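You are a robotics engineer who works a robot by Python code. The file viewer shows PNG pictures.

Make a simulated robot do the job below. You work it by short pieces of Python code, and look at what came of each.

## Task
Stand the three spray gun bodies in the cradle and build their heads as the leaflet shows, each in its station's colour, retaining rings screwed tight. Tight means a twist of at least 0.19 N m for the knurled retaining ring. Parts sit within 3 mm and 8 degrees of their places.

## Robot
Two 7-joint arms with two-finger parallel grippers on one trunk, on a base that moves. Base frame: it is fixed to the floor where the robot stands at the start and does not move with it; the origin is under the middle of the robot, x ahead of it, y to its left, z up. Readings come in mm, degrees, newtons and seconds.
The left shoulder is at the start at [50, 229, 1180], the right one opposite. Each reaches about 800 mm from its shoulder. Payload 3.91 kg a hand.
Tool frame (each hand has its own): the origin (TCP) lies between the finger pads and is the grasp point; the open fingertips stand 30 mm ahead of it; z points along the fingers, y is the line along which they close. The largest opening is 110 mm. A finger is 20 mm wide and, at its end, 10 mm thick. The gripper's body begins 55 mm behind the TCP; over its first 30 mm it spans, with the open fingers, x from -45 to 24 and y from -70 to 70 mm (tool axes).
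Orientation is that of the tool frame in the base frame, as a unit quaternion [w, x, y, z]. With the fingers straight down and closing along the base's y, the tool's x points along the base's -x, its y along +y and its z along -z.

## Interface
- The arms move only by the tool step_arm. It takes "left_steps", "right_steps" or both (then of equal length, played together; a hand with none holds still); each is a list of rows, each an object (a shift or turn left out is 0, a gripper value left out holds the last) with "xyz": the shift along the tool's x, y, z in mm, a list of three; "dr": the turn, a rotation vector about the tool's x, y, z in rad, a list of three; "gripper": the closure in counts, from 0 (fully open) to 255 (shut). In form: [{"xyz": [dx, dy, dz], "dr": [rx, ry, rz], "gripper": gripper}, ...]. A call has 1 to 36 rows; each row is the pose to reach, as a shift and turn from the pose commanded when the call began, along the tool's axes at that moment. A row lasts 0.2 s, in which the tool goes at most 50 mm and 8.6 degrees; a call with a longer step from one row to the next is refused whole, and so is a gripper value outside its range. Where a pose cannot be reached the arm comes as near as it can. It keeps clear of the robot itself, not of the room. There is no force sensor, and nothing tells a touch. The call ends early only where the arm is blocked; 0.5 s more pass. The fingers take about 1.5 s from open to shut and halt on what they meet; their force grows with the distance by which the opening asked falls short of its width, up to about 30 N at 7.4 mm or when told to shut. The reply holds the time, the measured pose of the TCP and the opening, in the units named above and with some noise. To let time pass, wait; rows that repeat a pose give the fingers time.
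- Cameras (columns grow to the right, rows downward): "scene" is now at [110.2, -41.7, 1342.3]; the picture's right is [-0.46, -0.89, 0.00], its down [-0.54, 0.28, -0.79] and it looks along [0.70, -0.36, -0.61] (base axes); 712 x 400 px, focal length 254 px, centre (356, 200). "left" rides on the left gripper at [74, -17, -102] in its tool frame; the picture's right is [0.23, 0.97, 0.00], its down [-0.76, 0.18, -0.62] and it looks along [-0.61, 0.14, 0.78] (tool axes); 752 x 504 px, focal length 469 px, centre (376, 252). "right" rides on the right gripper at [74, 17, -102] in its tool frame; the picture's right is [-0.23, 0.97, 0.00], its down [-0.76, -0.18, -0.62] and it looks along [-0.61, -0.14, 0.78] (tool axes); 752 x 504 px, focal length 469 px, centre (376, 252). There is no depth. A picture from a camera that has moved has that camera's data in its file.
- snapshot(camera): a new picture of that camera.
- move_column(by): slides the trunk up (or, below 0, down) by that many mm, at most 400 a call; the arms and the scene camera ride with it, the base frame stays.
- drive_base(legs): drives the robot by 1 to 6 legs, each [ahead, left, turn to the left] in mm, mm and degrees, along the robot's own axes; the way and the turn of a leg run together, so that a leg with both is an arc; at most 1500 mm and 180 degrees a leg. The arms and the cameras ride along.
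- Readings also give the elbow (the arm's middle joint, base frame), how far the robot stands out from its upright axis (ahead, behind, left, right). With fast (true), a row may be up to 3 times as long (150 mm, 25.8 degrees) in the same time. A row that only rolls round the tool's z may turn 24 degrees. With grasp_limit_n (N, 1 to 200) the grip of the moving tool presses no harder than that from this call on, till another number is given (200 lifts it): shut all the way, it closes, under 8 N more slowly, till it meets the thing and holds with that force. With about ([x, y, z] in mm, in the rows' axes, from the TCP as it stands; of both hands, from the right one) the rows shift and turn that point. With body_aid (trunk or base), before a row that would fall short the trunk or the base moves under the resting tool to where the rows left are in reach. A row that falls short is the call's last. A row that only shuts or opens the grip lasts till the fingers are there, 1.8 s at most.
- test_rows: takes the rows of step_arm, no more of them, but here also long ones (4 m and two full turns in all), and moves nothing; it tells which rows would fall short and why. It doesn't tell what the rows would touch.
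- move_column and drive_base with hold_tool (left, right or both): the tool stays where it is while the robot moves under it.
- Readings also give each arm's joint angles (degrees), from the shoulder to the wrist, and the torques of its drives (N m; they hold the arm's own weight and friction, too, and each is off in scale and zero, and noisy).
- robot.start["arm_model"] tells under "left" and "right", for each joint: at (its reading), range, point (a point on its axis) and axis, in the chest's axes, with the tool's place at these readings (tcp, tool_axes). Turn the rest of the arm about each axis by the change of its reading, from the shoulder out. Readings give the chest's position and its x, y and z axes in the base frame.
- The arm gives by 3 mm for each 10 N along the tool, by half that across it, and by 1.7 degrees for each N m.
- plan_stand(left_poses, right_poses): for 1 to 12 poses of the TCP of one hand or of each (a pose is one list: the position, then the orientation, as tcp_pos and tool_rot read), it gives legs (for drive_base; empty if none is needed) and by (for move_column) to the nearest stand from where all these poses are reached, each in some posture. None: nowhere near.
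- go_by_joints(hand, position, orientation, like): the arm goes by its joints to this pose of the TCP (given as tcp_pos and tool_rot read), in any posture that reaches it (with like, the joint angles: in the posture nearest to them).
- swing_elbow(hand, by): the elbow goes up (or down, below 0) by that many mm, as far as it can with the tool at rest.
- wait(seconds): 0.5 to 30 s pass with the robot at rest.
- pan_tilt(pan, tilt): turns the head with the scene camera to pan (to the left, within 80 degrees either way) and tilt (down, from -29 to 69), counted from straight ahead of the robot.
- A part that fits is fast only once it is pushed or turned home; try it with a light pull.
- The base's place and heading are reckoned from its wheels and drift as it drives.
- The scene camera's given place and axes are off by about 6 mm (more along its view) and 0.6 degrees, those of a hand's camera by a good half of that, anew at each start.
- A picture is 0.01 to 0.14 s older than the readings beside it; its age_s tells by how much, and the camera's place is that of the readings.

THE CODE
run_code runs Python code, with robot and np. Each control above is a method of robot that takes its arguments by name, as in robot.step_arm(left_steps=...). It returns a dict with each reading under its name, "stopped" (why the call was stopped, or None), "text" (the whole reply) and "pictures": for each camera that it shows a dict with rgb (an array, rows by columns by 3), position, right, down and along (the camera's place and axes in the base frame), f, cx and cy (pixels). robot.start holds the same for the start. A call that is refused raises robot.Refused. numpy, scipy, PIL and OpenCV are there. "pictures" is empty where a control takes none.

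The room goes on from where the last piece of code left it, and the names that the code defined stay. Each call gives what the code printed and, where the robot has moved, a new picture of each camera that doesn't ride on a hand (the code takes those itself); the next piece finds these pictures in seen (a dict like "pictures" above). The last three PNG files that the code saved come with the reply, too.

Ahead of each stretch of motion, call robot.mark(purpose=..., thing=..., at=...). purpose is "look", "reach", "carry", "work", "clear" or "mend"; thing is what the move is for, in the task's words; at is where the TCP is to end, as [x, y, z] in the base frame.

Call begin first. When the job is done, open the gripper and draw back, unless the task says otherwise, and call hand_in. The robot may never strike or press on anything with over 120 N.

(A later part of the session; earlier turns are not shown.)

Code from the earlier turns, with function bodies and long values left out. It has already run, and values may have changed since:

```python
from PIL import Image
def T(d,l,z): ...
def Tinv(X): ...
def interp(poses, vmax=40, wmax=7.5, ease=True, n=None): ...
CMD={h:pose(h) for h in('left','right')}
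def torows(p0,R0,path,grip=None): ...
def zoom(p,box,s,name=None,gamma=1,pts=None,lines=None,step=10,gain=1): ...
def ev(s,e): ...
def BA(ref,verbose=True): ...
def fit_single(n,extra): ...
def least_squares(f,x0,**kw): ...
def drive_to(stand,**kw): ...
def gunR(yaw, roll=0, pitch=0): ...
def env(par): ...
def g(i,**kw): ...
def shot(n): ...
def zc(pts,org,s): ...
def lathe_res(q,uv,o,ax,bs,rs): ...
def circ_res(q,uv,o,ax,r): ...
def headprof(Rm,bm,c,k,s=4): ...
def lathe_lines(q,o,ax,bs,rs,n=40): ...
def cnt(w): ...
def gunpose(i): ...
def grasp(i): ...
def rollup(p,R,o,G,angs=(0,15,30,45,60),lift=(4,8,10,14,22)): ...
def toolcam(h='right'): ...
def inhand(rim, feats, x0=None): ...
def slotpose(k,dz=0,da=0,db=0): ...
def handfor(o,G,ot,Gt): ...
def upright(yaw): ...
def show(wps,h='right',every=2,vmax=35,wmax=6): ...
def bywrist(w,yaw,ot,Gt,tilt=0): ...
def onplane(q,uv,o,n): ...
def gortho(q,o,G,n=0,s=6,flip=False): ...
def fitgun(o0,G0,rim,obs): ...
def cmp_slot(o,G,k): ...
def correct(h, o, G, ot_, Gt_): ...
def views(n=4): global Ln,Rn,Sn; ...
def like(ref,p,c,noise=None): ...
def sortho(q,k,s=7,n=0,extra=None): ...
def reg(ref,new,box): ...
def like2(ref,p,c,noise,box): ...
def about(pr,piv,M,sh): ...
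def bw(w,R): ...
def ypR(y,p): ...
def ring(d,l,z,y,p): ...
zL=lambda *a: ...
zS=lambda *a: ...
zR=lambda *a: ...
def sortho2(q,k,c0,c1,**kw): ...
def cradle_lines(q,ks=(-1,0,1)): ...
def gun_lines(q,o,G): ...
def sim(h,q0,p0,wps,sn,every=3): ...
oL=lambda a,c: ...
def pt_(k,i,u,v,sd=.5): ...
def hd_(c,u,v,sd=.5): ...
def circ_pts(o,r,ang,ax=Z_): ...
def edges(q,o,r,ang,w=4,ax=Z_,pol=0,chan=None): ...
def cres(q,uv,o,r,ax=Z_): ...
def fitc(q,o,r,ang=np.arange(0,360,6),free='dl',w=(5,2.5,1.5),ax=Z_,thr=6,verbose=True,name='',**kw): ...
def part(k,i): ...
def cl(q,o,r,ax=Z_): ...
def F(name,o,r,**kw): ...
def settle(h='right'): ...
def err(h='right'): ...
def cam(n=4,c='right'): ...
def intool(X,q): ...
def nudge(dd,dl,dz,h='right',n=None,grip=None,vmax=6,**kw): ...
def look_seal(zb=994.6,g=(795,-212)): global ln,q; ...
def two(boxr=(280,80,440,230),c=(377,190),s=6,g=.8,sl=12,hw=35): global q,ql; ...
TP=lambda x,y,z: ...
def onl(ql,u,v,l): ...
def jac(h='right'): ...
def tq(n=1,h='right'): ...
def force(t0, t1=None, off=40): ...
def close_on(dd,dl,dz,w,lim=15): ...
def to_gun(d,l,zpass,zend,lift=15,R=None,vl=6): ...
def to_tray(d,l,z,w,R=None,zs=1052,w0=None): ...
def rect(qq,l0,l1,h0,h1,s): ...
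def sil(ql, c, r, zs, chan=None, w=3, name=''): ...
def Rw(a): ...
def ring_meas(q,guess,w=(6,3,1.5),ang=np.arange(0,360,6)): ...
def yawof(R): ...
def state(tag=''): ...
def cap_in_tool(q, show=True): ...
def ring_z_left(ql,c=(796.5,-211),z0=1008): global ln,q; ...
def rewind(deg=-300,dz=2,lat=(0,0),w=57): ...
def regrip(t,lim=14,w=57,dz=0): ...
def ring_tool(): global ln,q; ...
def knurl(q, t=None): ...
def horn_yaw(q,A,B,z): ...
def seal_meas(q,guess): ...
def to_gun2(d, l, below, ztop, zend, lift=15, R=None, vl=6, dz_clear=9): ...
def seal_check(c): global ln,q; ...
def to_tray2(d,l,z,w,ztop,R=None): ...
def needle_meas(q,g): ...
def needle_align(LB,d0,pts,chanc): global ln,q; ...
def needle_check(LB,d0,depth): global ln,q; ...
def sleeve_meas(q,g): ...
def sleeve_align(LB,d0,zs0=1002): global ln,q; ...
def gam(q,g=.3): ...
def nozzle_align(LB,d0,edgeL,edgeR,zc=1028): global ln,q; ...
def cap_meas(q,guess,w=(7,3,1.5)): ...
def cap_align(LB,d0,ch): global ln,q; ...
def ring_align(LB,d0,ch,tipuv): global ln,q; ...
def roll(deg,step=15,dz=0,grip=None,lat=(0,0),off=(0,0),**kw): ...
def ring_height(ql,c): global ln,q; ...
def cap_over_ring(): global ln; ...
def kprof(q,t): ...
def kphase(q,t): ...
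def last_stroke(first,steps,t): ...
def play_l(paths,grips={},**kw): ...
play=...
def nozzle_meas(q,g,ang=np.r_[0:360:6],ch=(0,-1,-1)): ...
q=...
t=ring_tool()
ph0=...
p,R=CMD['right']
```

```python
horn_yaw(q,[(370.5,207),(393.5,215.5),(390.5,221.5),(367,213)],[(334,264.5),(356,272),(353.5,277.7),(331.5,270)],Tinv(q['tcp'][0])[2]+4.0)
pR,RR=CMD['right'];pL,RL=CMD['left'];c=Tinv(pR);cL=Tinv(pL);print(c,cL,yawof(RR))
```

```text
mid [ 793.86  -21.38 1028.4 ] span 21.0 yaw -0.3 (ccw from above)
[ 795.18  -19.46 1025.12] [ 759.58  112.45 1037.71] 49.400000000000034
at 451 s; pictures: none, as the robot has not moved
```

```python
up=[(pR+T(0,0,8),RR),(pR+T(0,0,24),RR),(pR+T(0,0,46),RR)]
pathR=up+interp([up[-1],(T(c[0]-12,c[1]-35,1112),Rw(55)),(T(745,-165,1145),Rw(70)),(T(705,-295,1150),Rw(85))],40)
n=len(pathR)
pathL=interp([CMD['left'],(T(700,185,1075),RL)],30,n=n)
gR=[None,None,None]+[0]*(n-3)
r=robot.test_rows(right_steps=torows(pR,RR,pathR,gR),left_steps=torows(pL,RL,pathL,[None]*n))
print(n,r['text'][:900])
for a,b in zip(pathR,pathL): print(np.round(Tinv(a[0])),round(yawof(a[1])),np.round(Tinv(b[0])))
```

```text
13 every row is in reach
[ 795.  -19. 1033.] 49 [ 757.  116. 1039.]
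[ 795.  -19. 1049.] 49 [ 752.  122. 1043.]
[ 795.  -19. 1071.] 49 [ 747.  128. 1046.]
[ 791.  -31. 1089.] 51 [ 741.  135. 1049.]
[ 783.  -55. 1112.] 55 [ 736.  141. 1052.]
[ 773.  -85. 1126.] 60 [ 731.  147. 1055.]
[ 761. -119. 1137.] 64 [ 726.  153. 1059.]
[ 749. -154. 1144.] 69 [ 721.  159. 1062.]
[ 738. -187. 1146.] 73 [ 716.  166. 1065.]
[ 727. -222. 1148.] 77 [ 711.  172. 1068.]
[ 716. -256. 1150.] 81 [ 706.  178. 1071.]
[ 709. -283. 1150.] 84 [ 702.  183. 1074.]
[ 705. -295. 1150.] 85 [ 700.  185. 1075.]
at 451 s; pictures: scene
```

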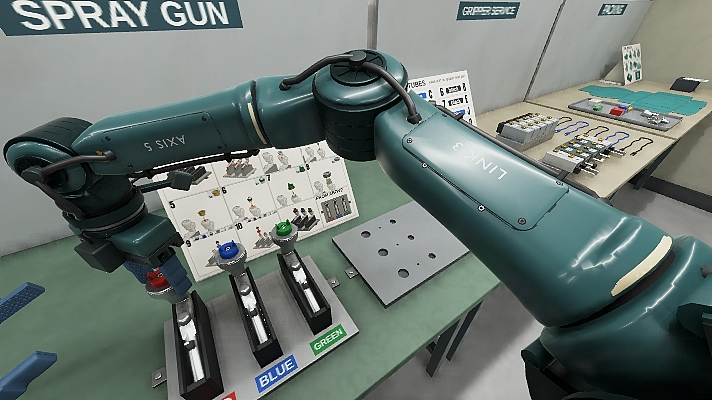

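```python
robot.mark(purpose='clear',thing='the three finished spray guns',at=list(np.round(pathR[-1][0],1)))
play({'right':pathR,'left':pathL},{'right':gR})
q=cam();ql=cam(4,'left');qs=cam(4,'scene')
Image.fromarray(np.clip(q['rgb'],0,255).astype(np.uint8)).resize((1504,1008),Image.LANCZOS).save('r.png')
Image.fromarray(np.clip(ql['rgb'],0,255).astype(np.uint8)).resize((1504,1008),Image.LANCZOS).save('l.png')
zoom(qs,(120,90,420,400),4,'s.png')
```

```text
right t=453.9 T [ 701.82 -296.04 1149.  ] meas-cmd [-3.18 -1.04 -1.  ] [ 0.13 -0.22  0.03] w 110.1 q [126.8, 45.3, -104.7, 109.6, -62.2, 92.9, 141.3] tq [10.52, -1.1, 4.68, -2.72, -0.15, 0.11, 0.16] elb [ 521.33 -535.76 1314.5 ] chest 1178.1
left t=453.9 T [ 700.12  184.06 1075.6 ] meas-cmd [ 0.12 -0.94  0.6 ] [0.23 0.16 0.28] w 110.1 q [30.1, 95.9, -65.9, 112.5, 30.1, 69.5, -139.6] tq [6.13, 7.53, 5.7, 1.16, 0.6, 0.58, 0.15] elb [ 426.43  451.22 1193.5 ] chest 1178.1
at 454 s; pictures: scene, r.png, l.png, s.png
```

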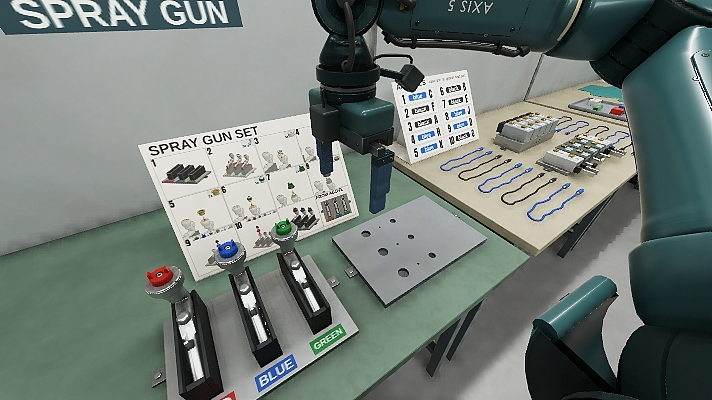

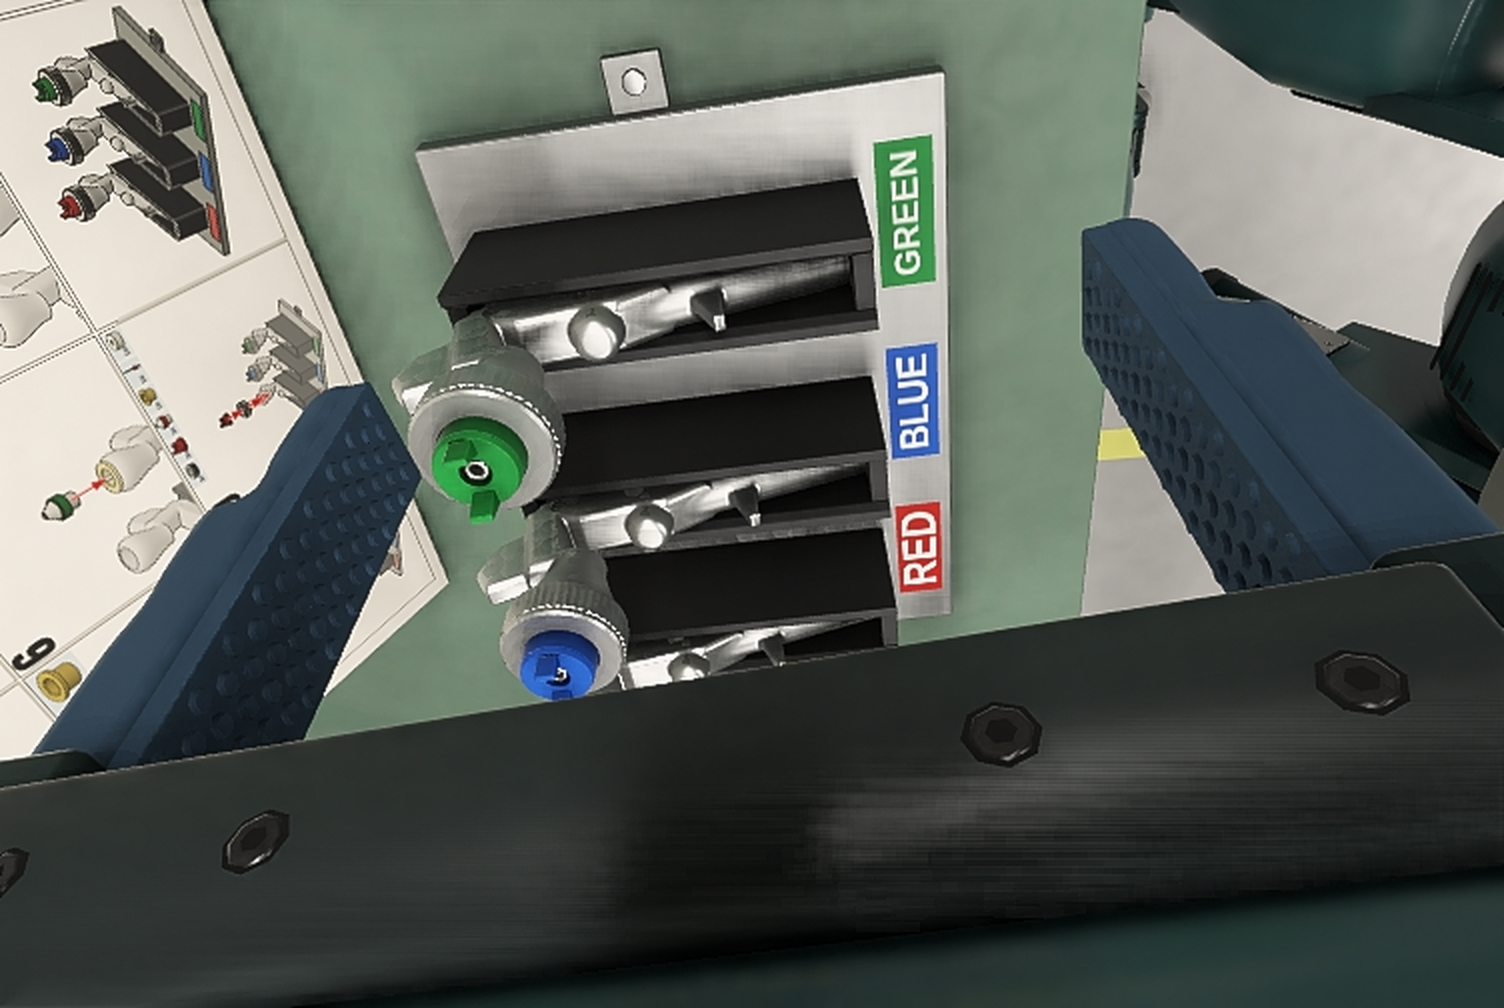

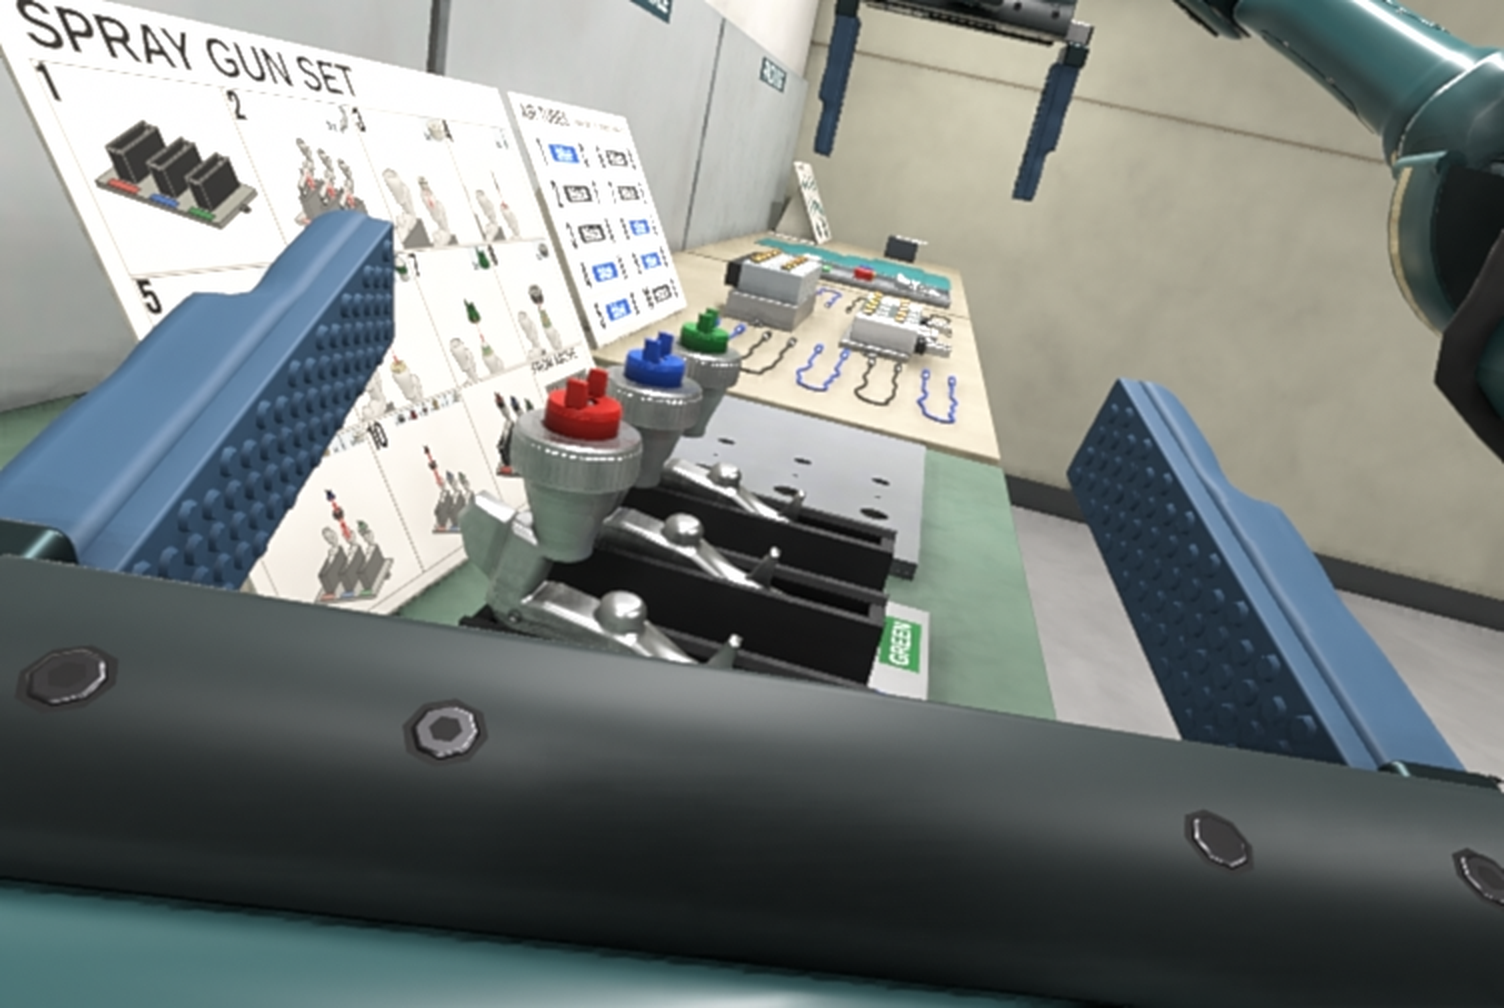

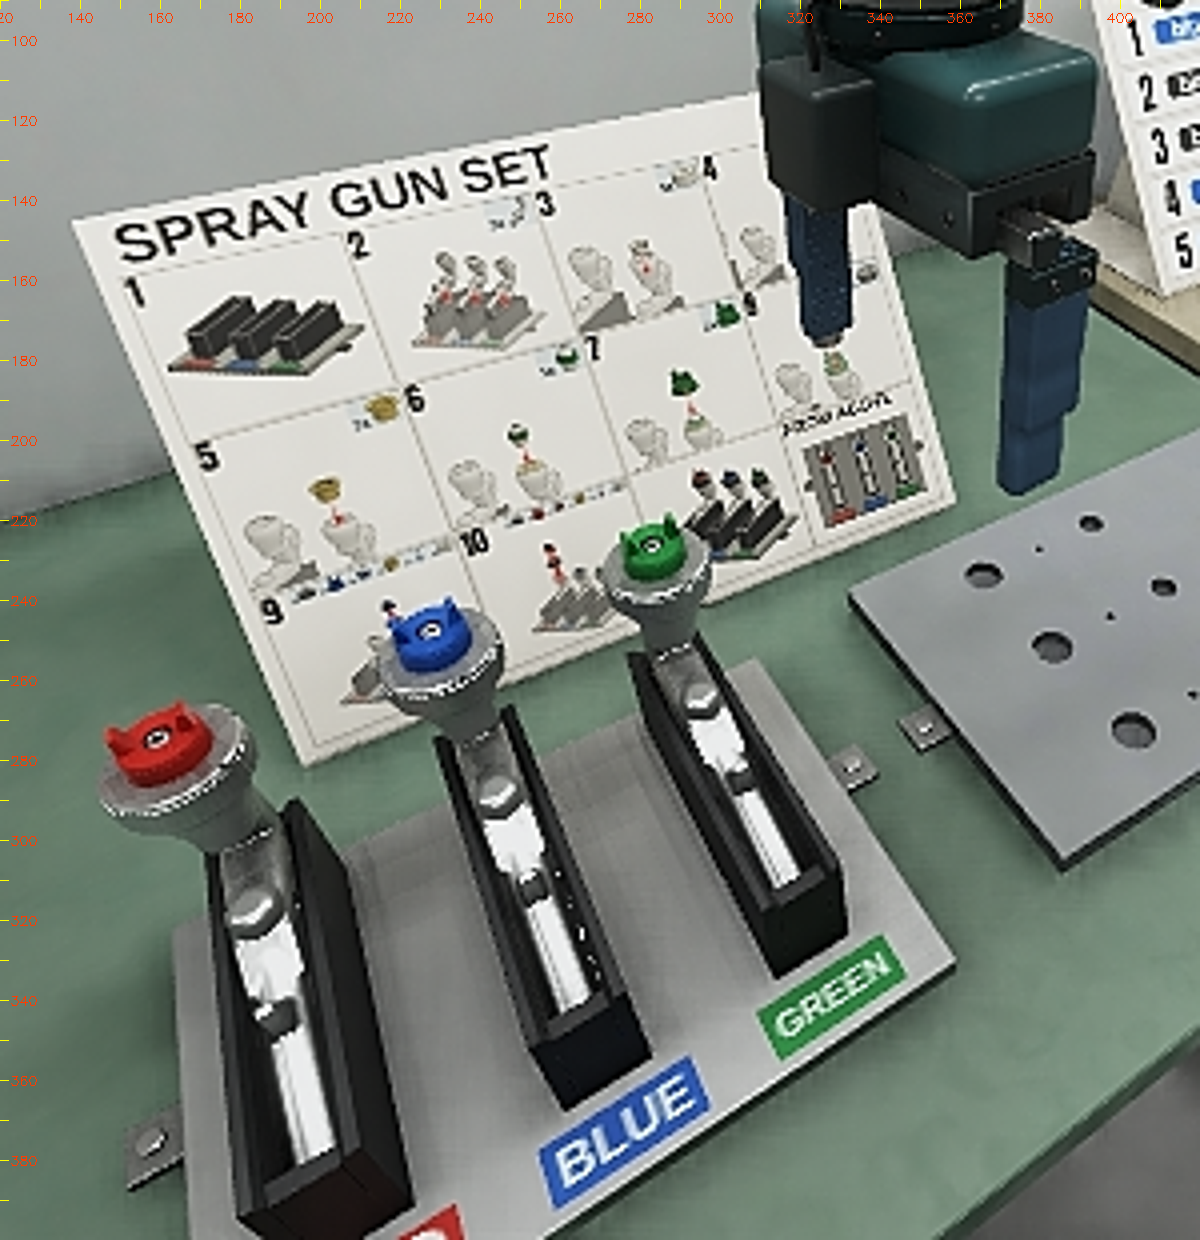

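```python
qR=q
a=zoom(qR,(0,0,130,140),6);b=zoom(qR,(190,175,330,355),840/180)
H=min(a.shape[0],b.shape[0]);Image.fromarray(np.hstack([a[:H],b[:H]])).save('r.png')
q=ql;ln=[]
for nm,uv,ch in [('red',(291.5,202.5),(-2,1,1)),('blue',(327.5,180),(1,1,-2)),('green',(352,165),(1,-2,1))]:
    l={'red':-20.7,'blue':-20.7-100,'green':-20.7-200}[nm]
    g=onl(ql,*uv,l);print(nm,np.round(Tinv(g),1))
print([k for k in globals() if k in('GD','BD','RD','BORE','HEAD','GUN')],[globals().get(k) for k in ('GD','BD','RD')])
zoom(ql,(245,145,385,265),8,'l.png')
```

```text
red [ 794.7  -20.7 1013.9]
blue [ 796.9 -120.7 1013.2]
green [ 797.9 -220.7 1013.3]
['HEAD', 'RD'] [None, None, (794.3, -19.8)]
at 454 s; pictures: r.png, l.png
```

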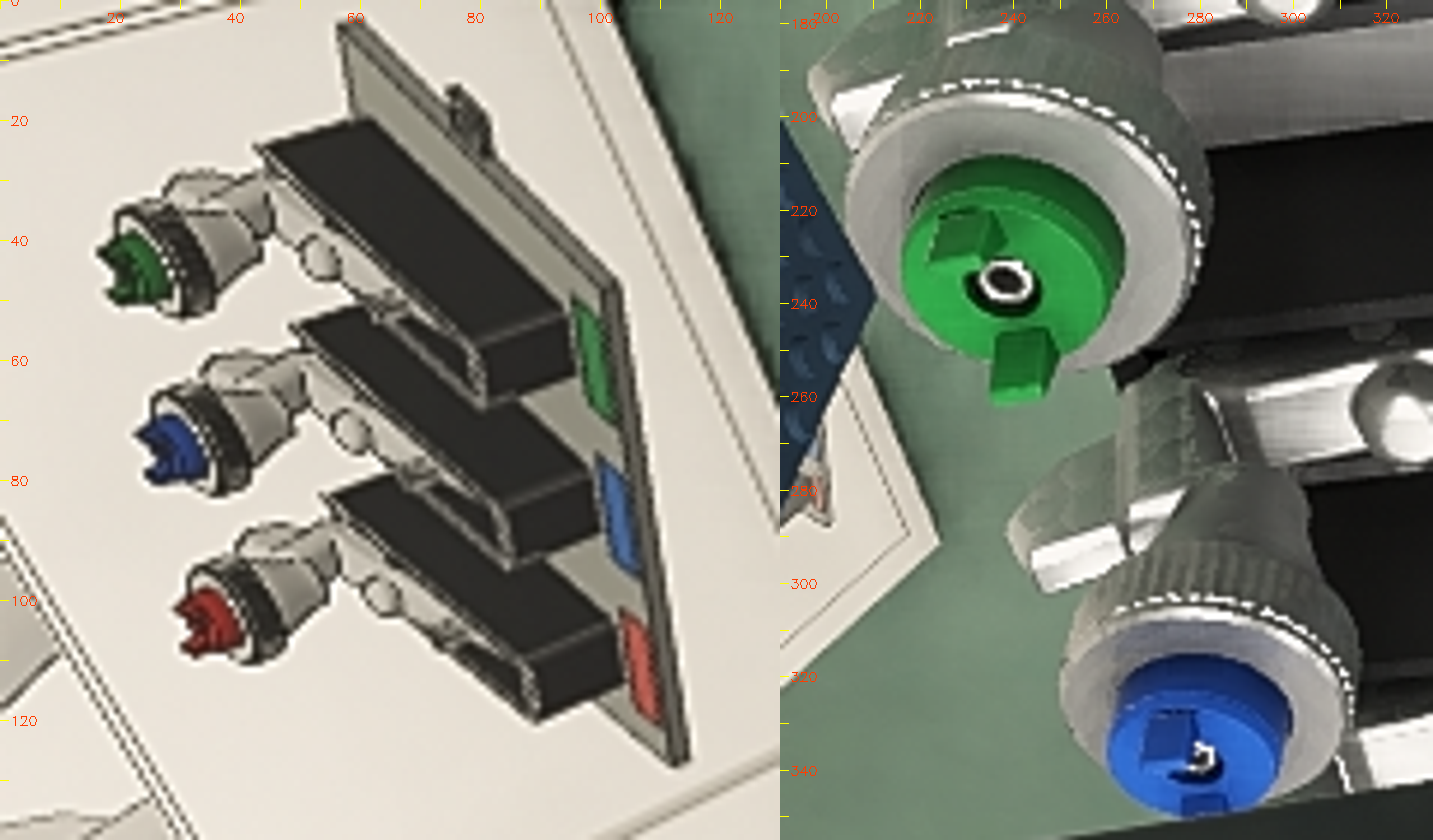

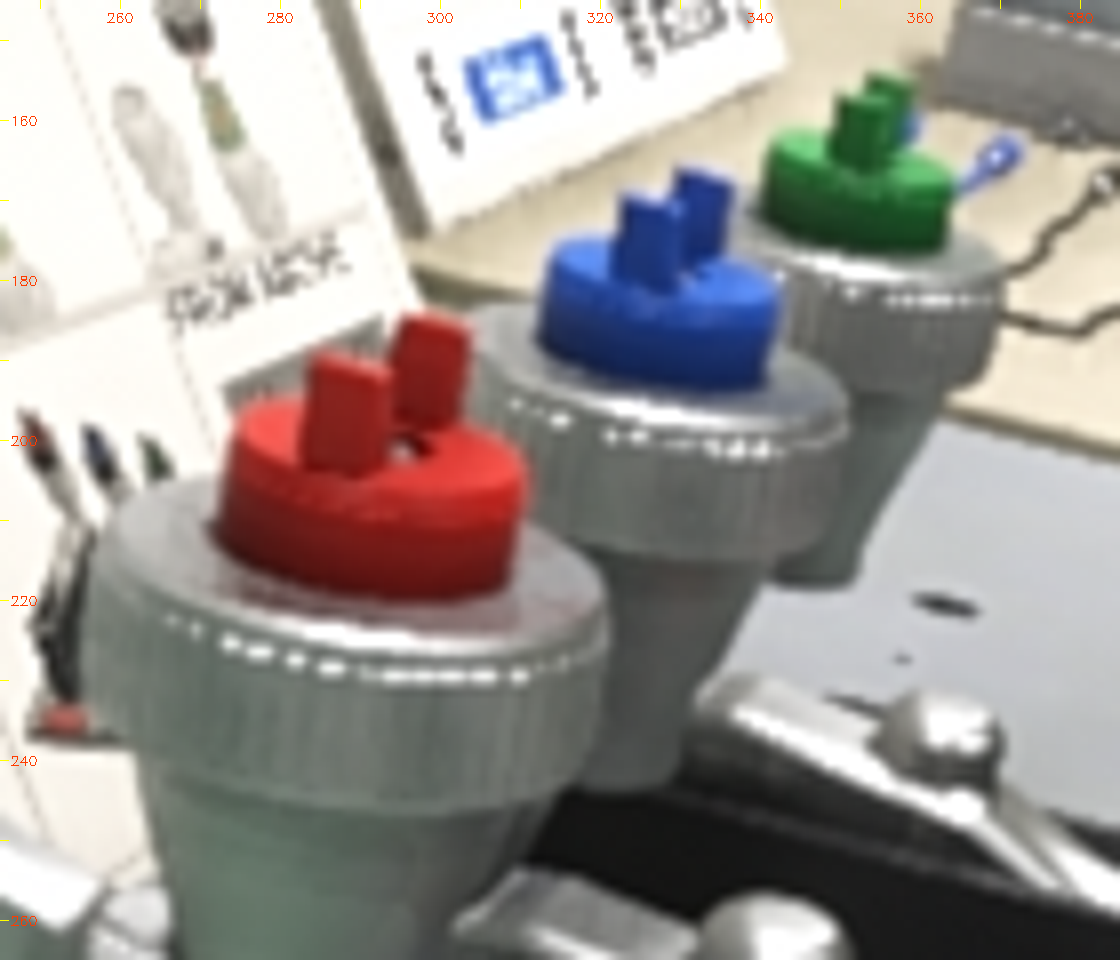

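Request:
hand_in()

```text
Handed in.
```

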